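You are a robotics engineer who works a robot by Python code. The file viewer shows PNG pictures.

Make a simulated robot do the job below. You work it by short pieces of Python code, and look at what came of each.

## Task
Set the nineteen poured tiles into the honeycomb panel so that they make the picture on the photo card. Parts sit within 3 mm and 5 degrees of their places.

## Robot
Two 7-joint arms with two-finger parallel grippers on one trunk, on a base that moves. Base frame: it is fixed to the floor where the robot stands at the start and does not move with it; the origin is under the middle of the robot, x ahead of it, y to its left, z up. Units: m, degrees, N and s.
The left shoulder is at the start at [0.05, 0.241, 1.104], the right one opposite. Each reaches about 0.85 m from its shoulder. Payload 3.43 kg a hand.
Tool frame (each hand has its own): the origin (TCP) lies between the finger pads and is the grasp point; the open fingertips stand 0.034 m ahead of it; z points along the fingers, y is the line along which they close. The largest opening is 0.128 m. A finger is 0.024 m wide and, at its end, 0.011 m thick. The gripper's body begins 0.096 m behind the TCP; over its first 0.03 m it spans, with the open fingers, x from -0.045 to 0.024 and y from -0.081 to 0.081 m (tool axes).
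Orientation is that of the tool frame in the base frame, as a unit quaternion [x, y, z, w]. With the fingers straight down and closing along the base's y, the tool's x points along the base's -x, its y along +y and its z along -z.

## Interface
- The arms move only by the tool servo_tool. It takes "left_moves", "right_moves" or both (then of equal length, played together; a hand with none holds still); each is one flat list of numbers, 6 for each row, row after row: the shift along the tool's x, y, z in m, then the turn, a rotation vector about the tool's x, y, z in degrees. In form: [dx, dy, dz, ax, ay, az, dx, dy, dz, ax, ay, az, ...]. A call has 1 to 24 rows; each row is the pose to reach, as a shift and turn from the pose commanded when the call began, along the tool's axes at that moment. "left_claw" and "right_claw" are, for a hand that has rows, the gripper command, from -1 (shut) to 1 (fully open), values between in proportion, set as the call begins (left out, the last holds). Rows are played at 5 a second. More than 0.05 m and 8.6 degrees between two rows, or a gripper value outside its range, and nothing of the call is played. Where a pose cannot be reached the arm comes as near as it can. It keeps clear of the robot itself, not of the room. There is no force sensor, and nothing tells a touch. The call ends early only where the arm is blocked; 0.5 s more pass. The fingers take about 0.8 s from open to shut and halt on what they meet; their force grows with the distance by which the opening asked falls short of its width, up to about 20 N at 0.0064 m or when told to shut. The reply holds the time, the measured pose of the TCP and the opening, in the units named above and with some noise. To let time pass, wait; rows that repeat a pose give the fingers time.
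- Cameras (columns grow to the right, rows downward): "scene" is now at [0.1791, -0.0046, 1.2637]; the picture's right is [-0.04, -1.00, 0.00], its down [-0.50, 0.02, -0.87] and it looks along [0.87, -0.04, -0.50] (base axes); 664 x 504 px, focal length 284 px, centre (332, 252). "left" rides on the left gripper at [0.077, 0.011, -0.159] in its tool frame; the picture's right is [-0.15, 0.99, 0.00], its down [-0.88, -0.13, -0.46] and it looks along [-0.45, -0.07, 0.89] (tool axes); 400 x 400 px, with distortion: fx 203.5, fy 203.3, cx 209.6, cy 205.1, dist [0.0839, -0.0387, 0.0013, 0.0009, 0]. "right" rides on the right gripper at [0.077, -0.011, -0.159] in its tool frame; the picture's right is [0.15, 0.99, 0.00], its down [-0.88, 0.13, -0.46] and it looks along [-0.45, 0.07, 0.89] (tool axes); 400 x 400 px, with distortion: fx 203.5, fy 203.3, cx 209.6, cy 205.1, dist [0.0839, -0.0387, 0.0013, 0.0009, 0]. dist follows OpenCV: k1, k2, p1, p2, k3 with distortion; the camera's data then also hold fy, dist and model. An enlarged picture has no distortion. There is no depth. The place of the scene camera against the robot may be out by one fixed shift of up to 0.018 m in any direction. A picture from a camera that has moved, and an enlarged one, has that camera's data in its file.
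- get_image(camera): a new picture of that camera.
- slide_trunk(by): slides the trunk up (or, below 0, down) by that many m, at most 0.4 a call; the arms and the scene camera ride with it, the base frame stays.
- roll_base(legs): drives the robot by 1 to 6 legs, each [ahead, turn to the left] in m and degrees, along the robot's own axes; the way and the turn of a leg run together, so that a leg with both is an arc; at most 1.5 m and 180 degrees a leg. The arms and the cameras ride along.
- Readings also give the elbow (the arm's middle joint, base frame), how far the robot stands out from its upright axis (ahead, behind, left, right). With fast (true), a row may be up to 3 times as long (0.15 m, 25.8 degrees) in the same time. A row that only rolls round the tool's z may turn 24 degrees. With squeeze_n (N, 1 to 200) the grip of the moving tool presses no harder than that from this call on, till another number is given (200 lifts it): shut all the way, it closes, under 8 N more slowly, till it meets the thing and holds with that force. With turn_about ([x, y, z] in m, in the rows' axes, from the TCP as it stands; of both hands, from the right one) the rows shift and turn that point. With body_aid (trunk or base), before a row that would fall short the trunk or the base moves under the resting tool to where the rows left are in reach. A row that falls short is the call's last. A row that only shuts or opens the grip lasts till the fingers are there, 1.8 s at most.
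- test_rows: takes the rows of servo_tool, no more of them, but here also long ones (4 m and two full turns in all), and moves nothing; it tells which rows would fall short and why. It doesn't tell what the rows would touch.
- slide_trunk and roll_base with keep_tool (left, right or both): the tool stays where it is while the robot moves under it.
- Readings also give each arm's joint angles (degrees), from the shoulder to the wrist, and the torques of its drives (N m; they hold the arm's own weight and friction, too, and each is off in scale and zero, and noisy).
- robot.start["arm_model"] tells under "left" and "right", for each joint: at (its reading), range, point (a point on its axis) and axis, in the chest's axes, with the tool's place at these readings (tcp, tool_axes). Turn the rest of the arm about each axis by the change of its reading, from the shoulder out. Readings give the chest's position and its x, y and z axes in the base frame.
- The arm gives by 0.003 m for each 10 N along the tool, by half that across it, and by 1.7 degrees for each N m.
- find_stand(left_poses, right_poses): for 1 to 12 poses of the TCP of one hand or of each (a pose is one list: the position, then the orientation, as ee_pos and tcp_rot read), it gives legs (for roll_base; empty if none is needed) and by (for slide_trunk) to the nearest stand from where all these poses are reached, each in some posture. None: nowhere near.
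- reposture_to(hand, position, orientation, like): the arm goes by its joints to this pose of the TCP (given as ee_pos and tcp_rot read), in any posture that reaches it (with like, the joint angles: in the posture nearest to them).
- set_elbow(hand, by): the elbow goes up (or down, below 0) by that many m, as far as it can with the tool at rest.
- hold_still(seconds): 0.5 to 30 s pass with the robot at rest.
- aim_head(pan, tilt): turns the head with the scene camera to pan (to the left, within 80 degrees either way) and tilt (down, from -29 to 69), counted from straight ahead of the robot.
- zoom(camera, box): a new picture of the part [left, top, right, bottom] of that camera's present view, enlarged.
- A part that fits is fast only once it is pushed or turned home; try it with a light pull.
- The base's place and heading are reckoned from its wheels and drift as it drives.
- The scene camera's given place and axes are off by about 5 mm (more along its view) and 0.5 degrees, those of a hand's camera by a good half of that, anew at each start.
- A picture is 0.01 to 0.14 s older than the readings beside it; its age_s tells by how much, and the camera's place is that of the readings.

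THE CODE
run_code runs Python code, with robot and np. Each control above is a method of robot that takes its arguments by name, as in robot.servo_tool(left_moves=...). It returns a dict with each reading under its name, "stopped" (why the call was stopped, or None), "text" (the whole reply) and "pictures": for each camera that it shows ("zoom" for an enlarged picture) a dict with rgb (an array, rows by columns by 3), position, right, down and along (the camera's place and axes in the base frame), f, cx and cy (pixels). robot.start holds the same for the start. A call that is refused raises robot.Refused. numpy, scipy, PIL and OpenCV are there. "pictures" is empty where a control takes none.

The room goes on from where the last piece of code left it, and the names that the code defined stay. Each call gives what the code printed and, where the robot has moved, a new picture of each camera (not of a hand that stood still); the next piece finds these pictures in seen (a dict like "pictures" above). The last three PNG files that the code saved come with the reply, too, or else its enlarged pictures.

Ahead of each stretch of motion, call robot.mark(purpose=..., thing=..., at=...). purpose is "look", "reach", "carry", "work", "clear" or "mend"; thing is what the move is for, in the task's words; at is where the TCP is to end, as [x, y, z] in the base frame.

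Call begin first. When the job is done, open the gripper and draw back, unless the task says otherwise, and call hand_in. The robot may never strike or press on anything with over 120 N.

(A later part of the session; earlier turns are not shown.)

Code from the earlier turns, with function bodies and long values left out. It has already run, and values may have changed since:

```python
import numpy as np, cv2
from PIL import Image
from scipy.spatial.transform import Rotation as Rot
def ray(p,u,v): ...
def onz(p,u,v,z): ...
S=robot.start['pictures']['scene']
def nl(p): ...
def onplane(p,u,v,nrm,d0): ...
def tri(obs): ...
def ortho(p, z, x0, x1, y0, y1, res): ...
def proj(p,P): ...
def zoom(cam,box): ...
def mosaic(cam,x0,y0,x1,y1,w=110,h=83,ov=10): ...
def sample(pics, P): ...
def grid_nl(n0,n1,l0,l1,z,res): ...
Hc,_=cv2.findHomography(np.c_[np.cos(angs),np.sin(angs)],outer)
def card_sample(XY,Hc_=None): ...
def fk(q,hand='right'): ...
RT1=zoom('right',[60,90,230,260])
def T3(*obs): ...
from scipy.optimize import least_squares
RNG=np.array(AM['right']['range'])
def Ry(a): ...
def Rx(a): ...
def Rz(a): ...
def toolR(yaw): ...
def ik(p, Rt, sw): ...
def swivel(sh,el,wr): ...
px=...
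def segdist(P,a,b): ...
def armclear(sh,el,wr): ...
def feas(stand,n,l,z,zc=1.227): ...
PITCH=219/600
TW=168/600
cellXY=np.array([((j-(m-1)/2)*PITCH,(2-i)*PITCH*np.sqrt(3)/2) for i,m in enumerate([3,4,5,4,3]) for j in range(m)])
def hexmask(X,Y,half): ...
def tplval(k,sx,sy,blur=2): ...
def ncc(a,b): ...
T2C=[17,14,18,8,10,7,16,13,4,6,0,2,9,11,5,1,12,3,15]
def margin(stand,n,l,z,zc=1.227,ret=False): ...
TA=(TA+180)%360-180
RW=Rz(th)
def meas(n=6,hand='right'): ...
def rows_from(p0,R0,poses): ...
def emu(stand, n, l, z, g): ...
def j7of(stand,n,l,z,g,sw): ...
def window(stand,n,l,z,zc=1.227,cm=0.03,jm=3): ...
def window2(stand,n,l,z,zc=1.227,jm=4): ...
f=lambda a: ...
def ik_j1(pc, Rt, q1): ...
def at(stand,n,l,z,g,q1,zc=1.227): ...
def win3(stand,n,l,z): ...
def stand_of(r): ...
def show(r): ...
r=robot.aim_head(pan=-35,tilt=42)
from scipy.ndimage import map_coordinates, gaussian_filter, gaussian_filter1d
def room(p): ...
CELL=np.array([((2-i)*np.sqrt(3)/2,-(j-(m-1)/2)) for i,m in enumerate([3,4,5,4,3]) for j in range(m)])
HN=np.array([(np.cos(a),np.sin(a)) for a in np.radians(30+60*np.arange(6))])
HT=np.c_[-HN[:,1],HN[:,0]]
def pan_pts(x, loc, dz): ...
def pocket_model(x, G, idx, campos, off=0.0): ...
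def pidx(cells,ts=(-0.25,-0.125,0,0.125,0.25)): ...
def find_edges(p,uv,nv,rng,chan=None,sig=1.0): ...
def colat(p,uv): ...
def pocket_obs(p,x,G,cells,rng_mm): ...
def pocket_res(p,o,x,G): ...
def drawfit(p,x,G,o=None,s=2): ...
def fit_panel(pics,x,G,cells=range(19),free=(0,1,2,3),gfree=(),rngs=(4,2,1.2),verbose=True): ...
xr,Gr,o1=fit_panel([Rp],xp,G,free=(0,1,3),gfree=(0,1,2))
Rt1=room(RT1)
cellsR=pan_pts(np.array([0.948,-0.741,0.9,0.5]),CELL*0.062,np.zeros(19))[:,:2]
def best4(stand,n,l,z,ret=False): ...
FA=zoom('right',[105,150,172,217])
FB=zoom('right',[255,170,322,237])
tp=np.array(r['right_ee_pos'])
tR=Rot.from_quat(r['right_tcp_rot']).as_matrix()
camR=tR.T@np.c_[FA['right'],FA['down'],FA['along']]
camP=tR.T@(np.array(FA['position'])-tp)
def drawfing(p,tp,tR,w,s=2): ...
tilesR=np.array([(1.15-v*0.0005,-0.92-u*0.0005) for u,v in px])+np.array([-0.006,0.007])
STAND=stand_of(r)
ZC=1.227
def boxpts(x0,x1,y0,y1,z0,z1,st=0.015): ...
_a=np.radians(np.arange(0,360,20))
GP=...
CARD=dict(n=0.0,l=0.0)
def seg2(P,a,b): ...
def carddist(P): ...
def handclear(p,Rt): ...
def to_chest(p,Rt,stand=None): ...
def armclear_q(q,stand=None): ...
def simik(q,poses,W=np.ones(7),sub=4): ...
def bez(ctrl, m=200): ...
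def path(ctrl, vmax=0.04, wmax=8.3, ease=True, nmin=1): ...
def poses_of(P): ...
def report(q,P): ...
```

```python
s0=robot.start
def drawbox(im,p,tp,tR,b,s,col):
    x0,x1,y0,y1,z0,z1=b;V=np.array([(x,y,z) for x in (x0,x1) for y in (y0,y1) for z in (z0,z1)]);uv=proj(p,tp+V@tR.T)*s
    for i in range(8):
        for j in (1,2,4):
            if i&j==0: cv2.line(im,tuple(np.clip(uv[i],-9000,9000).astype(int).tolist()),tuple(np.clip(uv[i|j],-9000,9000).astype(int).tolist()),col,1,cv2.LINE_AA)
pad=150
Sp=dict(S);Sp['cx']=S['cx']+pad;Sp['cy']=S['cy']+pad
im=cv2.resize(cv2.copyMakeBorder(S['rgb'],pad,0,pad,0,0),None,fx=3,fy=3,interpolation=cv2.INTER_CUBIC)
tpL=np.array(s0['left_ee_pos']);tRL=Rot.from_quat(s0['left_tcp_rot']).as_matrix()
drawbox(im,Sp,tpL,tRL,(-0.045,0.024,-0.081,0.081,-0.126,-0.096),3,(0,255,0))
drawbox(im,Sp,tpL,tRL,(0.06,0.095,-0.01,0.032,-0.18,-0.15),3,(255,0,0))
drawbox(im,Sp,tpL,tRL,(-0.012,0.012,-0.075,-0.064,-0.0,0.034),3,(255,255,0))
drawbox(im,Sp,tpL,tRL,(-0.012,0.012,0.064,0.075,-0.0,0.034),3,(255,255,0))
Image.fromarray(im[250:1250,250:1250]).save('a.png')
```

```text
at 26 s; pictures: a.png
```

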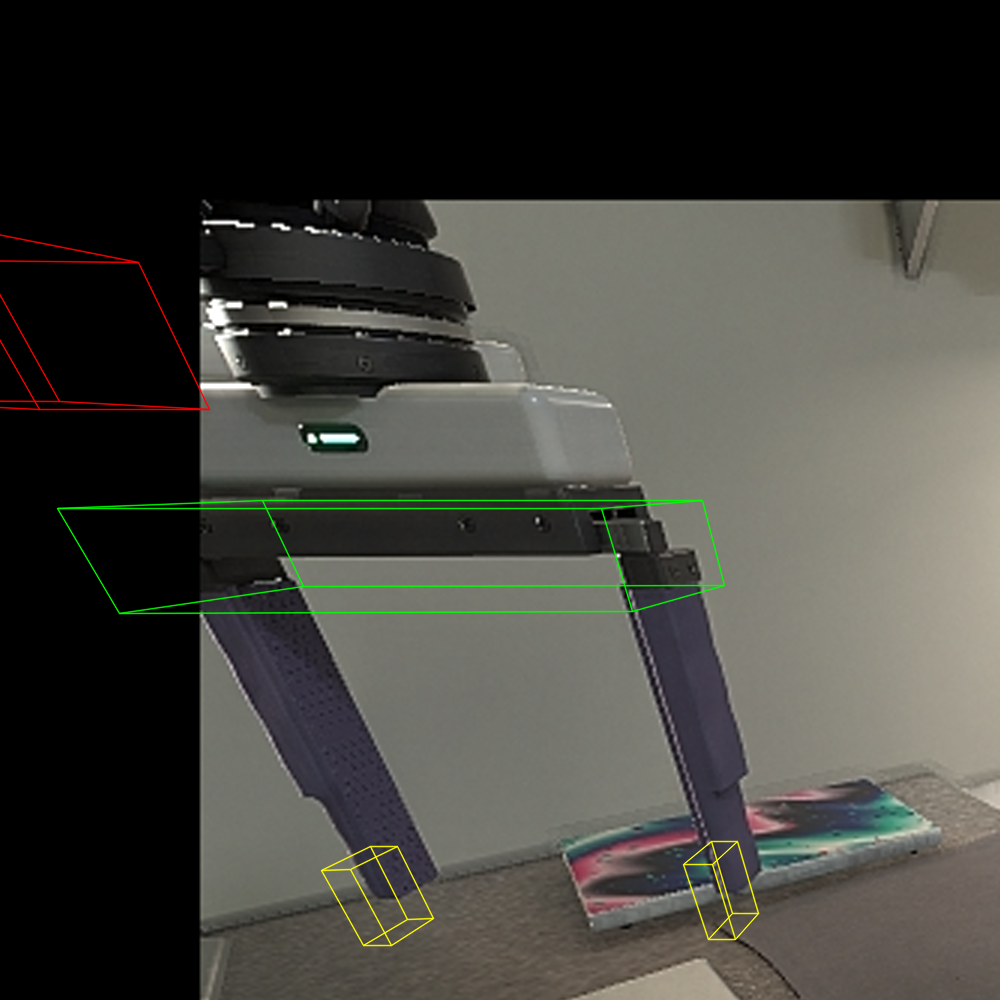

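```python
def tcp_room(r): return RW.T@np.array(r['right_ee_pos']),RW.T@Rot.from_quat(r['right_tcp_rot']).as_matrix()
CMD=list(tcp_room(r));CUR=np.r_[CMD[0],24.9]
LOG=[]
def run(P,w=None,sq=None,poses=None):
    global r,CMD,CUR
    ps=poses_of(P) if poses is None else poses
    kw=dict(right_moves=rows_from(CMD[0],CMD[1],ps))
    if w is not None: kw['right_claw']=float(np.clip(w/0.064-1,-1,1))
    if sq is not None: kw['squeeze_n']=sq
    q_before=np.array(r['right_joint angles'])
    r=robot.servo_tool(**kw)
    CMD=[ps[-1][0].copy(),ps[-1][1].copy()];CUR=np.array(P[-1],float)
    LOG.append(dict(P=np.array(P),q0=q_before,r={k:v for k,v in r.items() if k!='pictures'},cmd=(CMD[0].copy(),CMD[1].copy())))
    p,Rt=tcp_room(r);ex=[k for k in r if k not in robot.start]
    print('t %.1f'%r['time'],'err mm',((p-CMD[0])*1000).round(1),'deg',Rot.from_matrix(Rt@CMD[1].T).as_rotvec(degrees=True).round(2),'w',r['right_grip_width'],'q',r['right_joint angles'],'zc',r['chest position'][2],'clear %.3f %.3f'%armclear_q(r['right_joint angles']))
    if r['stopped'] or ex: print('  !!',r['stopped'],{k:r[k] for k in ex})
    return r
def mark(purpose,thing,p): robot.mark(purpose=purpose,thing=thing,at=[round(float(x),4) for x in RW@np.array(p[:3])])
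def test(P): return robot.test_rows(right_moves=rows_from(CMD[0],CMD[1],poses_of(P)))['text']
P=path([CUR,(0.79,-1.12,1.30,-40),(0.895,-1.11,1.04,-60)])
Q=report(r['right_joint angles'],P);print(Q[::2].round(0));print(test(P))
```

```text
rows 17 hand-card 0.090 hand-wall 0.182 arm-card 0.166 elbow-wall 0.159 jmargin [ 30.  61.  31.  51.  73. -13.  50.] q end [ 121.   83. -116.   71.  -88.   95. -108.]
[[ 134.   38.  -92.   86.  -55.  116. -122.]
 [ 137.   49.  -94.   91.  -56.  119. -117.]
 [ 139.   59.  -96.   93.  -60.  123. -113.]
 [ 140.   68.  -99.   92.  -67.  127. -112.]
 [ 140.   76. -101.   90.  -77.  128. -113.]
 [ 138.   82. -104.   85.  -86.  124. -114.]
 [ 133.   85. -108.   80.  -91.  116. -113.]
 [ 126.   85. -113.   75.  -91.  104. -110.]
 [ 121.   83. -116.   71.  -88.   95. -108.]]
right hand would fall short: row 8, 9, 10, 11, 12 (row 8: joint 1, 6 at its end (1 is at the shoulder); short by 0.025 m and 4.0 degrees; another posture of the arm reaches the last pose; with body_aid the robot looks for a place from which the rows are in reach)
at 26 s; pictures: scene
```

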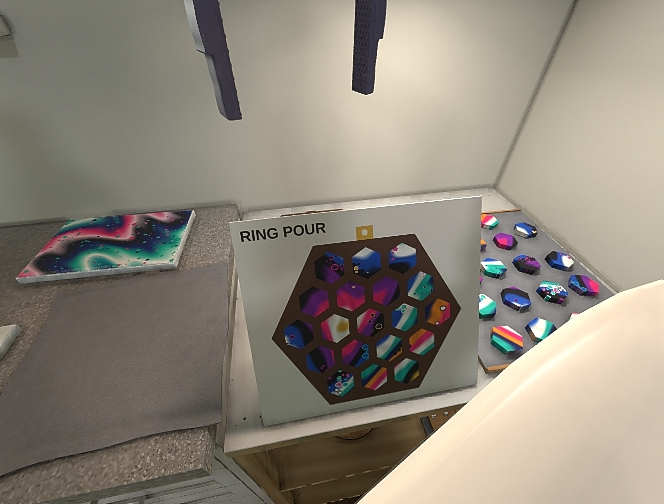

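```python
P=path([CUR,(0.85,-0.76,1.19,15),(0.885,-0.98,1.08,-35),(0.895,-1.11,1.04,-60)])
Q=report(r['right_joint angles'],P);print(Q[::2].round(0));print(test(P));print(P.round(3))
```

```text
rows 16 hand-card 0.064 hand-wall 0.184 arm-card 0.129 elbow-wall 0.167 jmargin [38. 60. 35. 56. 75.  0. 45.] q end [ 117.   83. -112.   71.  -89.   96. -108.]
[[ 132.   37.  -92.   86.  -56.  115. -124.]
 [ 128.   43.  -96.   87.  -62.  111. -126.]
 [ 124.   49. -100.   87.  -68.  107. -127.]
 [ 121.   56. -103.   87.  -74.  104. -125.]
 [ 120.   65. -106.   88.  -78.  102. -119.]
 [ 119.   73. -108.   86.  -82.  100. -113.]
 [ 118.   79. -110.   81.  -86.   99. -110.]
 [ 117.   83. -111.   73.  -88.   96. -108.]]
every row is in reach
[[  0.731  -0.712   1.301  23.945]
 [  0.752  -0.722   1.281  22.009]
 [  0.777  -0.736   1.256  19.103]
 [  0.8    -0.754   1.231  15.563]
 [  0.822  -0.774   1.207  11.281]
 [  0.84   -0.798   1.184   6.149]
 [  0.855  -0.825   1.162   0.098]
 [  0.865  -0.856   1.142  -6.85 ]
 [  0.871  -0.89    1.125 -14.431]
 [  0.875  -0.924   1.109 -21.985]
 [  0.88   -0.959   1.094 -29.44 ]
 [  0.884  -0.994   1.08  -36.796]
 [  0.888  -1.029   1.067 -44.05 ]
 [  0.891  -1.065   1.055 -51.202]
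 [  0.894  -1.094   1.045 -56.851]
 [  0.895  -1.11    1.04  -60.   ]]
at 26 s; pictures: scene
```

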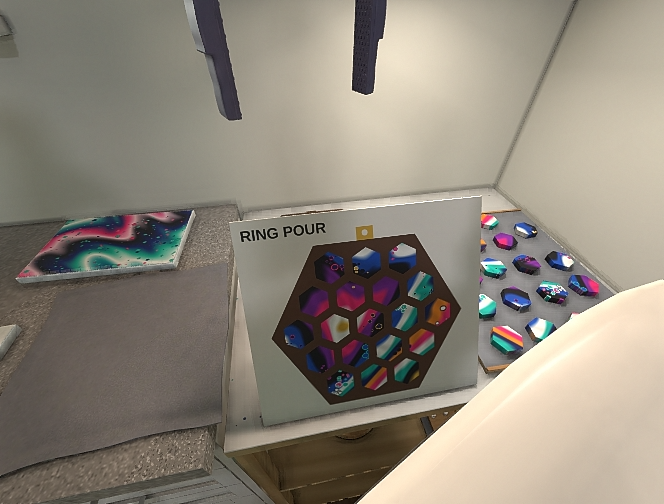

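```python
mark('reach','orange and pink tile',P[-1])
run(P[:9],w=0.062)
print(Q[8].round(1))
VIEWS=[]
def snap(box=None,tag=''):
    p=robot.get_image(camera='right')['pictures']['right'] if box is None else zoom('right',[int(b) for b in box])
    p=room(p);p['tcp']=tcp_room(r);p['cmd']=(CMD[0].copy(),CMD[1].copy());p['q']=np.array(r['right_joint angles']);p['tag']=tag;p['w']=r['right_grip_width'];return p
F1=snap()
print(proj(F1,np.c_[cellsR,np.full(19,0.9)]).round(0).T)
```

```text
t 28.5 err mm [ 0.  -1.   1.7] deg [-0.15  0.2  -0.1 ] w 0.0617 q [129.4, 64.2, -118.5, 88.5, -73.9, 98.4, -119.2] zc 1.2269 clear 0.144 0.227
  !! None {"right joints allow a turn about the tool's z of": [290.0, -50.0]}
[ 120.    65.  -106.2   87.7  -78.   101.7 -118.6]
[[317. 287. 258. 336. 304. 273. 243. 358. 323. 290. 258. 227. 346. 309. 274. 241. 332. 294. 257.]
 [223. 225. 228. 199. 202. 205. 208. 172. 176. 180. 183. 187. 145. 150. 154. 159. 115. 121. 126.]]
at 29 s; pictures: scene, right
```

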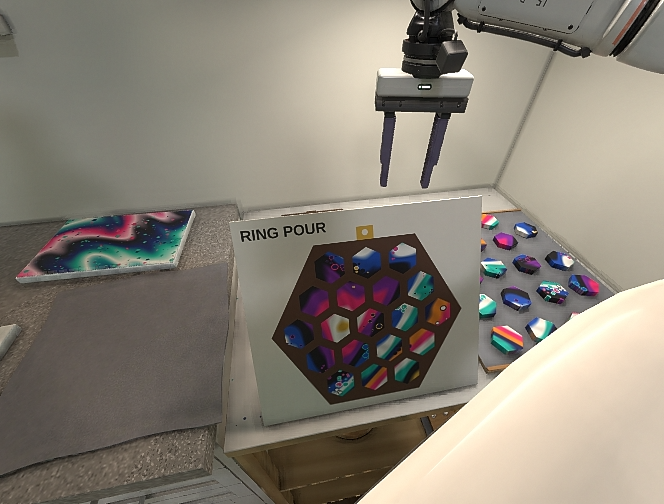

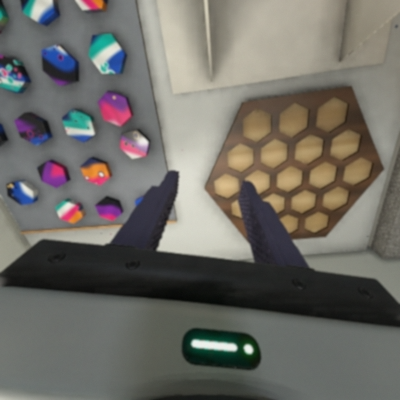

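```python
def hmosaic(x0,y0,x1,y1,s=100,ov=8,tag=''):
    nx=max(1,int(np.ceil((x1-x0-ov)/(s-ov))));ny=max(1,int(np.ceil((y1-y0-ov)/(s-ov))))
    return [snap([xx,yy,int(xx)+s,int(yy)+s],tag) for yy in np.linspace(y0,max(y0,y1-s),ny).astype(int) for xx in np.linspace(x0,max(x0,x1-s),nx).astype(int)]
PV1=hmosaic(200,75,392,262,tag='panel');TV1=hmosaic(0,0,165,235,tag='tray');CV1=[snap([150,0,400,250])]
x1_,G1,o=fit_panel(PV1,xr,Gr,free=(0,1,3),gfree=(0,1,2))
SA=room(zoom('scene',[360,0,664,230]))
Rb=Rz(np.radians(STAND[2]));o_=np.array([STAND[0],STAND[1],ZC]);pts=fk(r['right_joint angles'])[2]@Rb.T+o_
im=cv2.resize(SA['rgb'],None,fx=2,fy=2,interpolation=cv2.INTER_CUBIC);SAc=dict(SA);SAc['position']=SA['position']-np.array([0,0,0.015])
tp,tR=tcp_room(r)
drawbox(im,SAc,tp,tR,(-0.046,0.03,-0.088,0.088,-0.165,-0.096),2,(0,255,0));drawbox(im,SAc,tp,tR,(0.03,0.11,-0.04,0.025,-0.205,-0.135),2,(255,0,0))
for t in np.linspace(0,1,5):
    c=pts[3]+t*(pts[5]-pts[3]);rad=0.058-0.013*t;uv=proj(SAc,c)[0]*2;uv2=proj(SAc,c-[0,0,rad])[0]*2
    cv2.line(im,tuple(uv.astype(int).tolist()),tuple(uv2.astype(int).tolist()),(255,255,0),2)
Image.fromarray(im).save('a.png')
def grid_room(n0,n1,l0,l1,z,res):
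    A,B=np.meshgrid(np.arange(n1,n0,-res),np.arange(l1,l0,-res),indexing='ij');return np.stack([A,B,np.full_like(A,z)],-1)
Image.fromarray(sample(TV1,grid_room(0.58,1.05,-1.35,-0.95,0.903,0.0005))).save('b.png')
```

```text
[ 0.9488 -0.7401  0.898   0.6045] [62.4655 48.5667  3.673 ] n 563 mad mm 0.084
at 29 s; pictures: a.png, b.png
```

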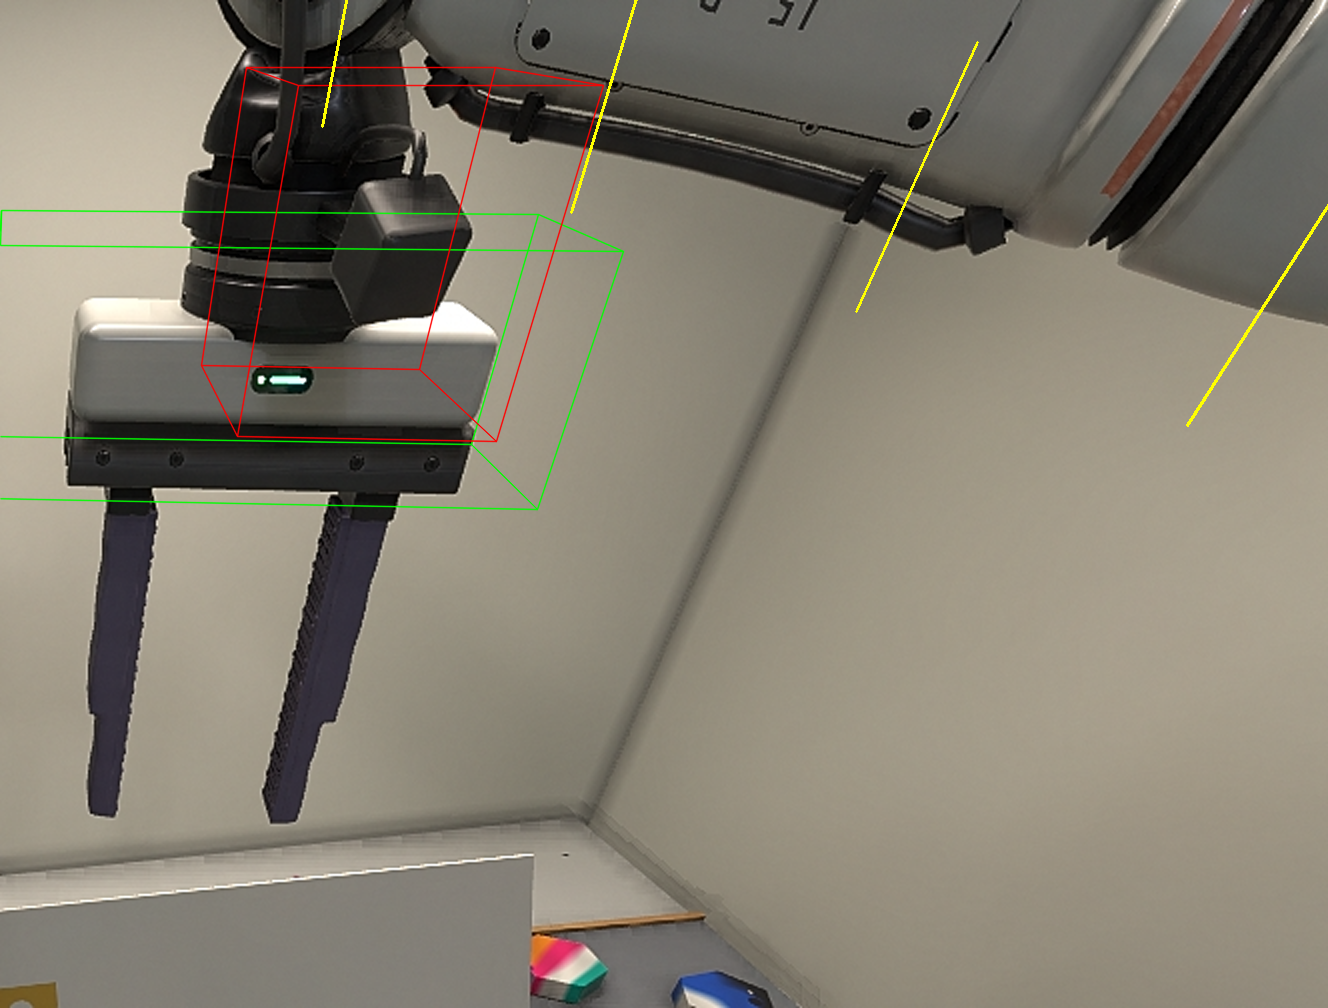

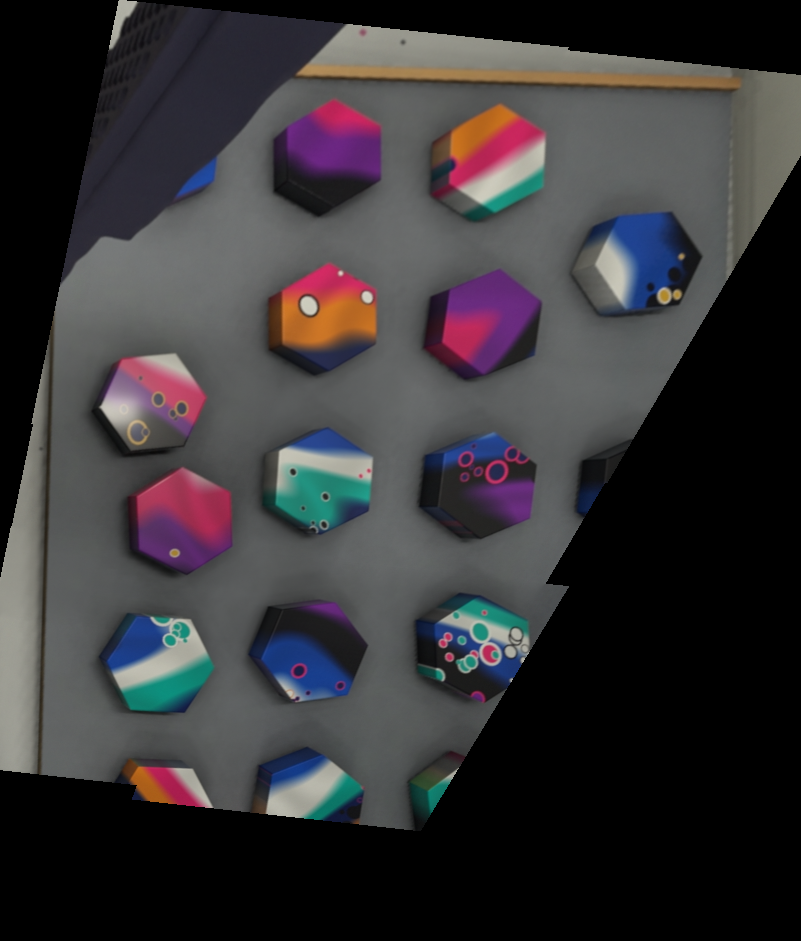

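```python
GP=np.vstack([boxpts(-0.046,0.026,-0.073,0.073,-0.148,-0.096),boxpts(0.03,0.103,-0.031,0.009,-0.197,-0.145),boxpts(-0.012,0.012,-0.05,0.05,-0.096,0.034),
   *[np.c_[0.04*np.cos(_a),0.04*np.sin(_a),np.full(18,z)] for z in np.arange(-0.28,-0.14,0.015)]])
def edge_any(rgb,uv,nv,rng,sig=1.0):
    ts=np.arange(-rng-4,rng+4.01,0.25);tv=np.c_[-nv[:,1],nv[:,0]];D=0
    im=rgb.astype(np.float32)
    for c in range(3):
        prof=0
        for w in (-2,-1,0,1,2):
            Q=uv[:,None]+nv[:,None]*ts[None,:,None]+tv[:,None]*w-0.5
            prof=prof+map_coordinates(im[...,c],[Q[...,1],Q[...,0]],order=1,mode='nearest')/5
        D=D+(gaussian_filter1d(prof,sig*4,axis=1,order=1)*4)**2
    d=np.sqrt(D);d[:,:16]=0;d[:,-16:]=0
    k=d.argmax(1);i=np.arange(len(k));kk=np.clip(k,1,len(ts)-2)
    a,b,c=d[i,kk-1],d[i,kk],d[i,kk+1];t=ts[kk]+0.25*np.clip((a-c)/(2*(a-2*b+c)-1e-9),-1,1)
    return t,b,(k>16)&(k<len(ts)-17)
# card cells, in card pitch units; picture x right, y up
g=np.linspace(-0.625,0.625,250);GX,GY=np.meshgrid(g,-g);sc=249/1.25
angs=np.radians(60*np.arange(6));En=np.repeat(np.c_[np.cos(angs),np.sin(angs)],9,0);Et=np.c_[-En[:,1],En[:,0]]*np.tile(np.linspace(-.2,.2,9),6)[:,None]
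cen=[];ws=[]
for c in cellXY:
    t_=card_sample(np.stack([c[0]-0.002+GX*TW,c[1]+GY*TW],-1));E=En*0.5+Et
    t,st,ok=edge_any(t_,np.c_[E[:,0],-E[:,1]]*sc+125,En*[1,-1],5);ok&=st>1.0
    s=least_squares(lambda v:(En@v[:2]+v[2]-t)[ok],np.zeros(3),loss='cauchy',f_scale=0.4).x/sc
    cen.append(c+[-0.002,0]+s[:2]*TW);ws.append((1+2*s[2])*TW)
cen=np.array(cen);cellP=cellXY/PITCH
H2,_=cv2.findHomography(cellP,cen);print('resid mm',np.abs(cv2.perspectiveTransform(cellP[None],H2)[0]-cen).max()/PITCH*62,'pitch',H2[0,0],H2[1,1],'width/pitch',np.mean(ws)/H2[0,0],np.std(ws)/H2[0,0])
Hc2=Hc@H2
g=np.linspace(-0.5,0.5,301);GX,GY=np.meshgrid(g,-g)
TPL=[card_sample(np.stack([c[0]+GX,c[1]+GY],-1),Hc2).astype(np.float32) for c in cellP]   # one pitch across
TPB={b:[cv2.GaussianBlur(t,(0,0),b) for t in TPL] for b in (1.0,2.0,5.0)}
g=np.linspace(-0.42,0.42,70);gx,gy=np.meshgrid(g,-g);mk=hexmask(gx,gy,0.35);TS=np.c_[gx[mk],gy[mk]]
def tvals(k,b): return cv2.remap(TPB[b][k],((TS[:,0]+.5)*300).astype(np.float32)[None],((.5-TS[:,1])*300).astype(np.float32)[None],cv2.INTER_LINEAR)[0]
TSnl=np.c_[TS[:,1],-TS[:,0]]
def tile_pts(x,loc,dz=0.0,F=None):
    # x: n,l,z,angle [,tilt about n, tilt about l]; F: optional frame (p,R) in which x is given
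    Rm=Rz(np.radians(x[3]))
    if len(x)>4: Rm=Rx(np.radians(x[4]))@Ry(np.radians(x[5]))@Rm
    P=np.c_[loc,np.broadcast_to(dz,len(loc))]@Rm.T+x[:3]
    return P if F is None else P@F[1].T+F[0]
def samp(im,uv): return np.stack([map_coordinates(im[...,c],[uv[:,1]-.5,uv[:,0]-.5],order=1,mode='nearest') for c in range(3)],1)
BASIS=np.c_[np.ones(len(TS)),TS,TS**2,TS[:,0]*TS[:,1]]
def photo_res(im,p,x,k,b,pitch,F=None,w=None):
    v=samp(im,proj(p,tile_pts(x,TSnl*pitch,0,F)));t=tvals(k,b)/100
    A=np.c_[t,t**2,BASIS,t*TS[:,:1],t*TS[:,1:]]
    if w is None: w=np.ones(len(A))
    co=np.linalg.lstsq(A*w[:,None],v*w[:,None],rcond=None)[0];return (v-A@co)*w[:,None],v
def fit_photo(p,x,k,pitch,free=(0,1,3),F=None,levels=(5.0,2.0,1.0),fitscale=False):
    x=np.array(x,float);free=list(free);un=np.array([1e-3,1e-3,1e-3,2,2,2])[free]
    for b in levels:
        pxmm=np.linalg.norm(np.diff(proj(p,tile_pts(x,np.array([[0,0],[0,0.001]]),0,F)),axis=0))
        im=cv2.GaussianBlur(p['rgb'].astype(np.float32),(0,0),max(0.3,np.sqrt(max(0.01,(b*0.207*pxmm)**2-0.5))))
        def up(v): y=x.copy();y[free]+=v[:len(free)]*un;return y,pitch*(1+(v[-1]*0.02 if fitscale else 0))
        def fn(v):
            y,pt=up(v-10);return photo_res(im,p,y,k,b,pt,F)[0].ravel()
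        s=least_squares(fn,np.full(len(free)+fitscale,10.),diff_step=0.005,loss='soft_l1',f_scale=6,max_nfev=25,xtol=1e-4);x,pitch=up(s.x-10)
    res,v=photo_res(im,p,x,k,b,pitch,F)
    return x,pitch,1-res.var()/v.var(0).mean()
def tile_edge_model(x,W,T,idx,p,F=None,off=0):
    loc=HN[idx[:,0].astype(int)]*(W/2+off)+HT[idx[:,0].astype(int)]*idx[:,1:2]*W/np.sqrt(3)
    return proj(p,tile_pts(x,loc,-T*idx[:,2],F))
def tile_edge_obs(p,x,W,T,rng_mm,F=None,sides=range(6),bottom=True):
    cp=np.array(p['position']);idx=[]
    for s in sides:
        a,b=tile_pts(x,np.array([HN[s]*W/2,HN[s]*(W/2+1)]),0,F);facing=(b-a)@(cp-a)/np.linalg.norm(cp-a)
        for t in np.linspace(-.36,.36,13):
            if facing<0 or facing>0.12: idx.append((s,t,0,facing>0))
            if facing>0.12 and bottom: idx.append((s,t,1,1))
    idx=np.array(idx,float);uv=tile_edge_model(x,W,T,idx,p,F);i2=idx.copy();i2[:,1]+=.05
    tv=tile_edge_model(x,W,T,i2,p,F)-uv;tv/=np.linalg.norm(tv,axis=1)[:,None];nv=np.c_[-tv[:,1],tv[:,0]]
    sc=((tile_edge_model(x,W,T,idx,p,F,0.001)-uv)*nv).sum(1);nv*=np.sign(sc)[:,None];sc=np.abs(sc)
    t,st,ok=edge_any(p['rgb'],uv,nv,max(2,rng_mm*np.median(sc)));H,Wd=p['rgb'].shape[:2]
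    ok&=(st>2.0)&(uv[:,0]>8)&(uv[:,0]<Wd-8)&(uv[:,1]>8)&(uv[:,1]<H-8)
    return dict(idx=idx[ok],e=(uv+nv*t[:,None])[ok],nv=nv[ok],sc=sc[ok],st=st[ok])
def tile_edge_res(p,o,x,W,T,F=None): return ((tile_edge_model(x,W,T,o['idx'],p,F)-o['e'])*o['nv']).sum(1)/o['sc']
def snap_at(P3,size=0.085,tag=''):
    f=snap();uv=proj(f,P3)[0];d=np.linalg.norm(np.array(P3)-f['position']);zc=(np.array(P3)-f['position'])@f['along']
    s=int(max(67,min(400,size*f['f']/zc*d/zc)));x0=int(np.clip(uv[0]-s/2,0,400-s));y0=int(np.clip(uv[1]-s/2,0,400-s))
    return snap([x0,y0,x0+s,y0+s],tag)
TOBS={}
for i in (4,5,8,9,10,12,13,14,15,17,18):
    p_=snap_at(np.r_[tilesR[i],0.903]);x=np.r_[tilesR[i]+[-0.006,0.002],0.903,TA[i]]
    x,pt,q=fit_photo(p_,x,T2C[i],0.062,fitscale=True)
    o=tile_edge_obs(p_,x,pt*0.767,0.012,1.2,bottom=False)
    s=least_squares(lambda v:tile_edge_res(p_,o,x+[v[0]*1e-3,v[1]*1e-3,0,v[2]],pt*0.767+v[3]*1e-3,0.012),np.zeros(4),loss='cauchy',f_scale=0.2)
    TOBS.setdefault(i,[]).append((p_,x,pt))
    print(i,x.round(4),'pitch %.2f q %.3f'%(pt*1000,q),'edge d',s.x.round(2),'W/pitch %.4f'%(0.767+s.x[3]*1e-3/pt),len(s.fun),np.median(np.abs(s.fun)).round(2))
```

```text
resid mm 0.0712358316859371 pitch 0.3653585632678691 0.3664313644476483 width/pitch 0.7622327083892112 0.001973673496219309
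4 [  0.718   -1.03     0.903  -33.4255] pitch 61.59 q 0.999 edge d [-0.11 -0.03 -0.01 -0.41] W/pitch 0.7603 65 0.07
5 [ 0.7239 -1.107   0.903  37.5476] pitch 61.74 q 0.998 edge d [ 0.15 -0.18 -0.31 -0.58] W/pitch 0.7576 78 0.05
8 [   0.7897   -1.0421    0.903  -177.3787] pitch 62.34 q 0.998 edge d [-0.15 -0.06 -0.3  -1.13] W/pitch 0.7489 65 0.08
9 [  0.8099  -1.1118   0.903  -63.9795] pitch 62.12 q 0.998 edge d [-0.07  0.02  0.02 -0.73] W/pitch 0.7552 76 0.04
10 [ 0.8072 -1.1936  0.903  52.8095] pitch 61.63 q 0.995 edge d [ 0.12  0.12 -0.04 -0.5 ] W/pitch 0.7589 78 0.09
12 [  0.845   -1.0284   0.903  -80.0414] pitch 38.77 q 0.755 edge d [0.27 0.02 8.78 0.  ] W/pitch 0.7671 11 0.11
13 [  0.8916  -1.1145   0.903  120.2564] pitch 61.70 q 0.997 edge d [ 0.12  0.1  -0.05 -0.41] W/pitch 0.7603 65 0.08
14 [ 0.8893 -1.196   0.903  -7.9242] pitch 62.00 q 0.999 edge d [-0.1   0.03 -0.06 -0.73] W/pitch 0.7552 65 0.06
15 [ 0.9201 -1.2745  0.903  94.1953] pitch 62.15 q 0.996 edge d [-0.15  0.32  0.12 -0.88] W/pitch 0.7528 76 0.05
17 [  0.9735  -1.117    0.903  120.2262] pitch 62.01 q 0.999 edge d [ 0.25  0.06  0.1  -0.74] W/pitch 0.7551 65 0.04
18 [ 0.9713 -1.1985  0.903  -2.3894] pitch 62.35 q 0.999 edge d [-0.08  0.08 -0.04 -0.71] W/pitch 0.7556 75 0.07
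at 29 s; pictures: 092_zoom.png, 094_zoom.png, 096_zoom.png
```

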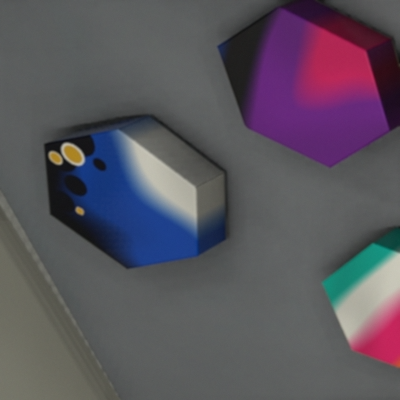

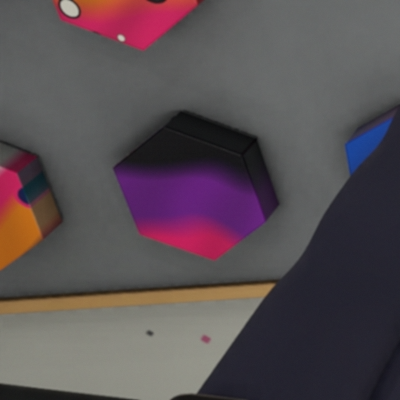

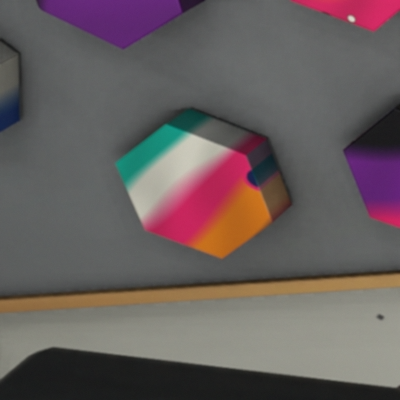

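```python
P=path([CUR,(0.885,-1.03,1.05,-42),(0.8916,-1.1145,1.0,-59.75)])
Q=report(r['right_joint angles'],P);print(test(P))
mark('reach','orange and pink tile',P[-1])
run(P)
F2=snap()
for i in range(19): print(i,proj(F2,np.r_[tilesR[i],0.903])[0].round(0),end='; ')
```

```text
rows 8 hand-card 0.079 hand-wall 0.187 arm-card 0.132 elbow-wall 0.164 jmargin [41. 63. 20. 56. 78. 18. 54.] q end [ 124.   84. -127.   72.  -86.   88. -108.]
every row is in reach
t 30.6 err mm [0.6 1.8 0.5] deg [ 0.11  0.4  -0.  ] w 0.0617 q [119.6, 84.8, -121.4, 72.4, -86.7, 89.3, -108.6] zc 1.2269 clear 0.160 0.162
  !! None {"right joints allow a turn about the tool's z of": [280.0, -60.0]}
0 [ 43. -81.]; 1 [13.  3.]; 2 [-16.  79.]; 3 [-35. 141.]; 4 [118. -22.]; 5 [88. 63.]; 6 [ 59. 131.]; 7 [ 41. 183.]; 8 [179.  50.]; 9 [159. 125.]; 10 [124. 177.]; 11 [ 93. 217.]; 12 [233.  82.]; 13 [213. 170.]; 14 [174. 212.]; 15 [162. 256.]; 16 [301. 164.]; 17 [257. 207.]; 18 [218. 243.];
at 31 s; pictures: scene, right
```

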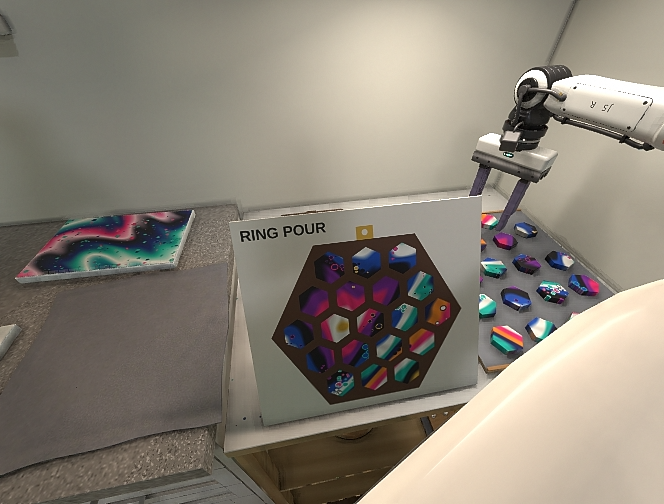

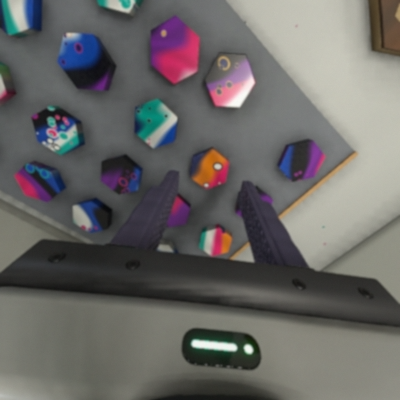

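```python
def coarse(p,x,k,pitch,F=None,span=0.006,step=0.002,angs=(0,)):
    pxmm=np.linalg.norm(np.diff(proj(p,tile_pts(x,np.array([[0,0],[0,0.001]]),0,F)),axis=0))
    im=cv2.GaussianBlur(p['rgb'].astype(np.float32),(0,0),max(0.3,1.0*pxmm));t=tvals(k,5.0);best=(-9,x)
    for a in angs:
        for dn in np.arange(-span,span+1e-6,step):
            for dl in np.arange(-span,span+1e-6,step):
                y=np.array(x,float);y[0]+=dn;y[1]+=dl;y[3]+=a
                s=ncc(samp(im,proj(p,tile_pts(y,TSnl[::3]*pitch,0,F))),t[::3])
                if s>best[0]: best=(s,y)
    return best[1]
TA[16]=117
X0={i:TOBS[i][0][1] for i in TOBS if i!=12}
del TOBS[12]
for i in (5,6,7,8,9,10,11,12,13,16,18):
    x=X0[i].copy() if i in X0 else np.r_[tilesR[i]+[-0.003,0.0],0.903,TA[i]]
    p_=snap_at(x[:3]);x=coarse(p_,x,T2C[i],0.062,angs=(0,) if i!=16 else range(-60,61,6))
    x,pt,q=fit_photo(p_,x,T2C[i],0.062,fitscale=True)
    TOBS.setdefault(i,[]).append((p_,x,pt));s=''
    if len(TOBS[i])==2:
        (pa,xa,pta),(pb,xb,ptb)=TOBS[i];Xt=tri([(pa,*proj(pa,xa[:3])[0]),(pb,*proj(pb,xb[:3])[0])])
        sa=pta*(pa['position'][2]-Xt[2])/(pa['position'][2]-0.903);sb=ptb*(pb['position'][2]-Xt[2])/(pb['position'][2]-0.903)
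        s='d %s tri %s pitch %.2f %.2f'%(((xb-xa)*[1000,1000,1000,1]).round(1),Xt.round(4),sa*1000,sb*1000)
    print(i,x.round(4),'pitch %.2f q %.3f'%(pt*1000,q),s)
FV2=[snap([150,150,217,217]),snap([215,160,282,227])]
tp,tR=tcp_room(r)
Image.fromarray(np.hstack([drawfing(p_,tp,tR,0.0617) for p_ in FV2])).save('a.png')
```

```text
5 [ 0.7231 -1.1081  0.903  37.6247] pitch 61.81 q 0.998 d [-0.8 -1.1  0.   0.1] tri [ 0.7234 -1.1078  0.9024] pitch 61.84 61.96
6 [  0.7247  -1.1926   0.903  122.3515] pitch 61.72 q 0.994 
7 [   0.7302   -1.2706    0.903  -164.9114] pitch 61.95 q 0.999 
8 [   0.789    -1.043     0.903  -177.3721] pitch 62.68 q 0.998 d [-0.7 -0.9  0.   0. ] tri [ 0.7892 -1.0427  0.9021] pitch 62.48 62.90
9 [  0.8091  -1.1129   0.903  -63.8769] pitch 62.27 q 0.997 d [-0.8 -1.1  0.   0.1] tri [ 0.8094 -1.113   0.9016] pitch 62.34 62.60
10 [ 0.8065 -1.195   0.903  52.8554] pitch 61.85 q 0.996 d [-0.7 -1.4  0.   0. ] tri [ 0.8068 -1.1953  0.9016] pitch 61.86 62.20
11 [   0.8045   -1.2771    0.903  -126.1888] pitch 61.69 q 0.999 
12 [  0.8483  -1.0268   0.903  -84.4581] pitch 61.90 q 0.991 
13 [  0.8911  -1.1155   0.903  120.3437] pitch 62.01 q 0.994 d [-0.5 -1.   0.   0.1] tri [ 0.8919 -1.116   0.9005] pitch 62.11 62.62
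16 [  0.9758  -1.0355   0.903  113.3405] pitch 62.59 q 0.998 
18 [ 0.9712 -1.1999  0.903  -2.3623] pitch 62.53 q 0.999 d [-0.1 -1.4  0.   0. ] tri [ 0.9738 -1.2029  0.8977] pitch 63.20 63.82
at 31 s; pictures: a.png
```

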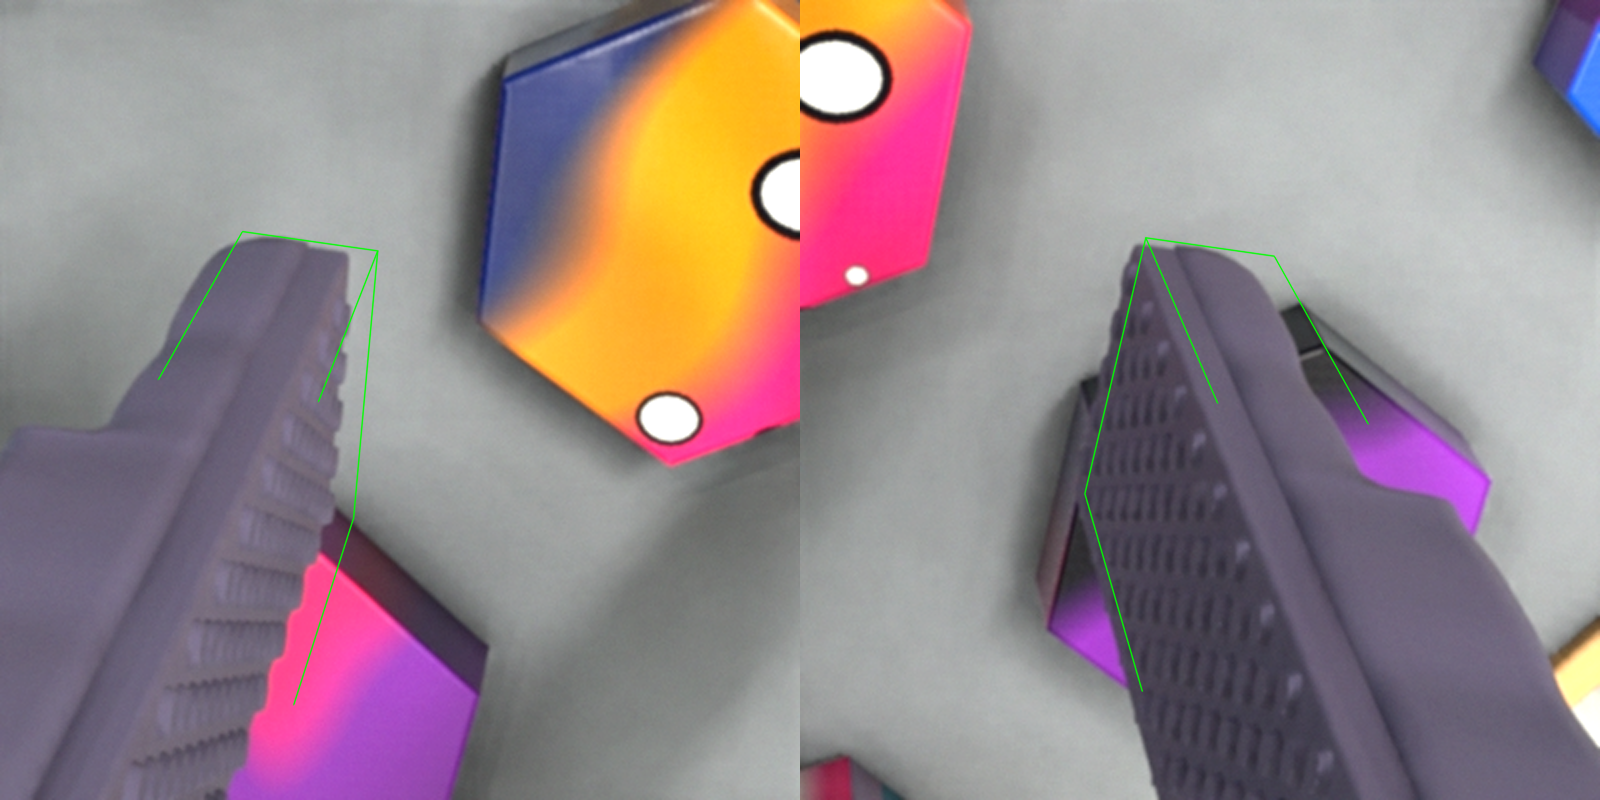

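```python
def camT(p): return np.array(p['position']),np.c_[p['right'],p['down'],p['along']]
for p_ in (F1,F2):
    tp,tR=p_['tcp'];cp,cR=camT(p_);print('vs reading',(tR.T@(cp-tp)*1000).round(2),Rot.from_matrix((tR.T@cR)@camR.T).as_rotvec(degrees=True).round(3))
    tp,tR=p_['cmd'];print('vs cmd    ',(tR.T@(cp-tp)*1000).round(2),Rot.from_matrix((tR.T@cR)@camR.T).as_rotvec(degrees=True).round(3))
for hand,rr,pp in (('right',s0,s0['pictures']['right']),('left',s0,s0['pictures']['left'])):
    tp=np.array(rr[hand+'_ee_pos']);tR=Rot.from_quat(rr[hand+'_tcp_rot']).as_matrix();print(hand,(tR.T@(pp['position']-tp)*1000).round(2))
print(r['text'])
print(r['pictures']['right']['position'],robot.get_image(camera='right')['pictures']['right']['position'])
```

```text
vs reading [  78.18  -11.34 -158.24] [ 0.048 -0.15   0.093]
vs cmd     [  77.49  -11.6  -160.23] [0.249 0.01  0.196]
vs reading [  76.19  -13.23 -158.04] [-0.024 -0.081 -0.097]
vs cmd     [  76.62  -11.05 -159.  ] [ 0.265  0.215 -0.097]
right [  78.1   -11.28 -159.92]
left [  75.38   12.92 -159.53]
time: 30.6
left_ee_pos: [0.6583, 0.1959, 1.2528]
left_tcp_rot: [-0.525, 0.851, 0.0, 0.0]
left_grip_width: 0.128
left_joint angles: [119.7, 33.9, -90.5, 66.9, -72.6, 114.1, -143.3]
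left_joint torques: [12.9, -1.05, 4.32, -1.42, -0.08, 0.05, 0.18]
left_elbow: [0.4229, 0.0572, 1.3594]
right_ee_pos: [1.3898, -0.3203, 1.0005]
right_tcp_rot: [0.186, 0.982, -0.002, -0.003]
right_grip_width: 0.0617
right_joint angles: [119.6, 84.8, -121.4, 72.4, -86.7, 89.3, -108.6]
right_joint torques: [10.64, -6.06, 4.36, 0.51, -0.18, 0.08, 0.0]
right_elbow: [1.1843, -0.5383, 1.2407]
right joints allow a turn about the tool's z of: [280.0, -60.0]
trunk travel left (down, up): [-0.399, 0.002]
robot x, y, heading: [0.6504, -0.3779, 63.1]
stands out: [0.56, 0.28, 0.459, 0.682]
chest position: [0.6521, -0.376, 1.2269]
chest axes: [[0.4503, 0.8929, -0.0001], [-0.8929, 0.4503, 0.0], [0.0, 0.0001, 1.0]]
head pan, tilt: [-35.0, 42.1]
Traceback (most recent call last):
  File "code36", line 9, in <module>
    print(r['pictures']['right']['position'],robot.get_image(camera='right')['pictures']['right']['position'])
          ~~~~~~~~~~~~~^^^^^^^^^
KeyError: 'right'
at 31 s; pictures: none, as the robot has not moved
```

```python
def cam_xy(p,u,v): return np.array([(u-p['cx'])/p['f'],(v-p['cy'])/p['f']])
FO=[(FA,468,194,0.012,-1,0.1279),(FA,468,463,-0.012,-1,0.1279),(FB,254,182,0.012,1,0.1279),(FB,179,427,-0.012,1,0.1279),
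    (FV2[0],348,254,0.012,-1,0.0617),(FV2[1],337,246,0.012,1,0.0617)]
cRs=[p_['tcp'][1].T@camT(p_)[1] for p_ in (F1,F2)]+[camR]+[Rot.from_quat(s0['right_tcp_rot']).as_matrix().T@camT(s0['pictures']['right'])[1]]
CR0=Rot.from_matrix(np.array(cRs)).mean().as_matrix();CP0=np.array([0.0772,-0.0114,-0.159])
def fres(v):
    cp=CP0+v[:3]*1e-3;cR=Rot.from_rotvec(v[3:6],degrees=True).as_matrix()@CR0;out=[]
    for p_,u,w_,x,sg,w in FO:
        X=cR.T@(np.array([x*(1+v[7]/12),sg*(w/2+v[6]*1e-3),0.034])-cp);out+=list((X[:2]/X[2]-cam_xy(p_,u/2,w_/2))*200/0.15)
    return np.r_[out,v[:3]/3,v[3:6]/0.3,v[7]/0.5]
s=least_squares(fres,np.zeros(8));print(s.x.round(2),s.fun.round(1),np.sqrt(np.diag(np.linalg.inv(s.jac.T@s.jac))).round(2))
```

```text
[-0.45  0.63  0.79  0.24  0.03 -0.08  0.93 -0.24] [ 0.2  0.5 -0.6 -0.4  0.5 -0.5 -1.1  0.2  0.3  0.4  0.6 -0.2 -0.1  0.2  0.3  0.8  0.1 -0.3 -0.5] [0.95 0.85 0.85 0.21 0.27 0.09 0.21 0.08]
at 31 s; pictures: none, as the robot has not moved
```

```python
MOUNT=s.x[:6].copy()
def tool_est(p):
    cp,cR=p.get('raw',camT(p));tR=cR@CR0.T;return cp-tR@CP0,tR
def cal(p,m=None,d=None):
    m=MOUNT if m is None else m
    q=dict(p);q['raw']=p.get('raw',camT(p));tp,tR=tool_est(q)
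    if d is not None: tp=tp+d[:3]*1e-3;tR=Rot.from_rotvec(d[3:],degrees=True).as_matrix()@tR
    q['position']=tp+tR@(CP0+m[:3]*1e-3);cR=tR@Rot.from_rotvec(m[3:],degrees=True).as_matrix()@CR0
    q['right'],q['down'],q['along']=cR.T;return q
def fit_edges(p,x,W,T,free=(0,1,3),fitW=False,fitT=False,F=None,rngs=(1.2,0.8),sides=range(6),bottom=True):
    x=np.array(x,float);free=list(free);un=np.array([1e-3,1e-3,1e-3,1,1,1])[free]
    for rg in rngs:
        o=tile_edge_obs(p,x,W,T,rg,F,sides,bottom)
        def up(v): y=x.copy();y[free]+=v[:-2]*un;return y,W+v[-2]*1e-3*fitW,T+v[-1]*1e-3*fitT
        s=least_squares(lambda v:np.r_[tile_edge_res(p,o,*up(v),F),v*0.01],np.zeros(len(free)+2),loss='cauchy',f_scale=0.15);x,W,T=up(s.x)
    return x,W,T,o,np.median(np.abs(s.fun))
def drawtile(p,x,W,T,F=None,o=None,s=2,im=None,gain=1.3):
    if im is None: im=cv2.resize(np.clip(p['rgb']*gain,0,255).astype(np.uint8),None,fx=s,fy=s,interpolation=cv2.INTER_CUBIC)
    v=np.array([(np.cos(a),np.sin(a)) for a in np.radians(60*np.arange(6))])*W/np.sqrt(3)
    for dz,col in ((0,(0,255,0)),(-T,(255,255,0))):
        uv=proj(p,tile_pts(x,v,dz,F))*s-.5
        for a in uv: cv2.circle(im,tuple((a*16).astype(int).tolist()),40,col,1,cv2.LINE_AA,4)
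    if o is not None:
        for e in o['e']*s: cv2.circle(im,(int(e[0]),int(e[1])),1,(255,255,255),-1)
    return im
ims=[]
for i in (13,7,11,18,16,9):
    p_,x,pt=TOBS[i][-1];p_=cal(p_);x=x.copy();x[2]=0.9017
    x,_,q=fit_photo(p_,x,T2C[i],0.062)
    y,W,T,o,m=fit_edges(p_,x,0.047,0.012,fitW=True,fitT=True,rngs=(1.5,0.8))
    print(i,x.round(4),((y-x)*[1e3,1e3,1e3,1]).round(2),'W %.2f T %.2f mad %.2f'%(W*1e3,T*1e3,m));ims.append(drawtile(p_,y,W,T,o=o,s=1.5))
Image.fromarray(np.vstack([np.hstack(ims[:3]),np.hstack(ims[3:])])).save('a.png')
tp,tR=tool_est(F2);print((tp-CMD[0])*1000,Rot.from_matrix(tR@CMD[1].T).as_rotvec(degrees=True))
tp,tR=tool_est(F1);print((tp-F1['cmd'][0])*1000,Rot.from_matrix(tR@F1['cmd'][1].T).as_rotvec(degrees=True))
```

```text
13 [  0.8911  -1.116    0.9017 120.4631] [0.37 0.04 0.   0.09] W 46.70 T 16.51 mad 0.08
7 [   0.7297   -1.2724    0.9017 -164.734 ] [0.01 0.18 0.   0.07] W 47.22 T 13.05 mad 0.07
11 [   0.8044   -1.2785    0.9017 -125.9917] [-0.16  0.1   0.    0.03] W 47.18 T 13.16 mad 0.06
18 [ 0.9711 -1.2002  0.9017 -2.3616] [ 0.09 -0.23  0.    0.04] W 47.34 T 12.65 mad 0.05
16 [  0.9756  -1.0359   0.9017 113.3305] [0.09 0.07 0.   0.1 ] W 47.08 T 13.77 mad 0.03
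9 [  0.8088  -1.1136   0.9017 -63.8259] [-0.02 -0.07  0.   -0.04] W 47.18 T 13.45 mad 0.05
[-0.3122  0.2482 -0.4944] [0.1719 0.3708 0.1121]
[-0.859  -0.8577  1.0142] [-0.1773  0.1798 -0.1808]
at 31 s; pictures: a.png
```

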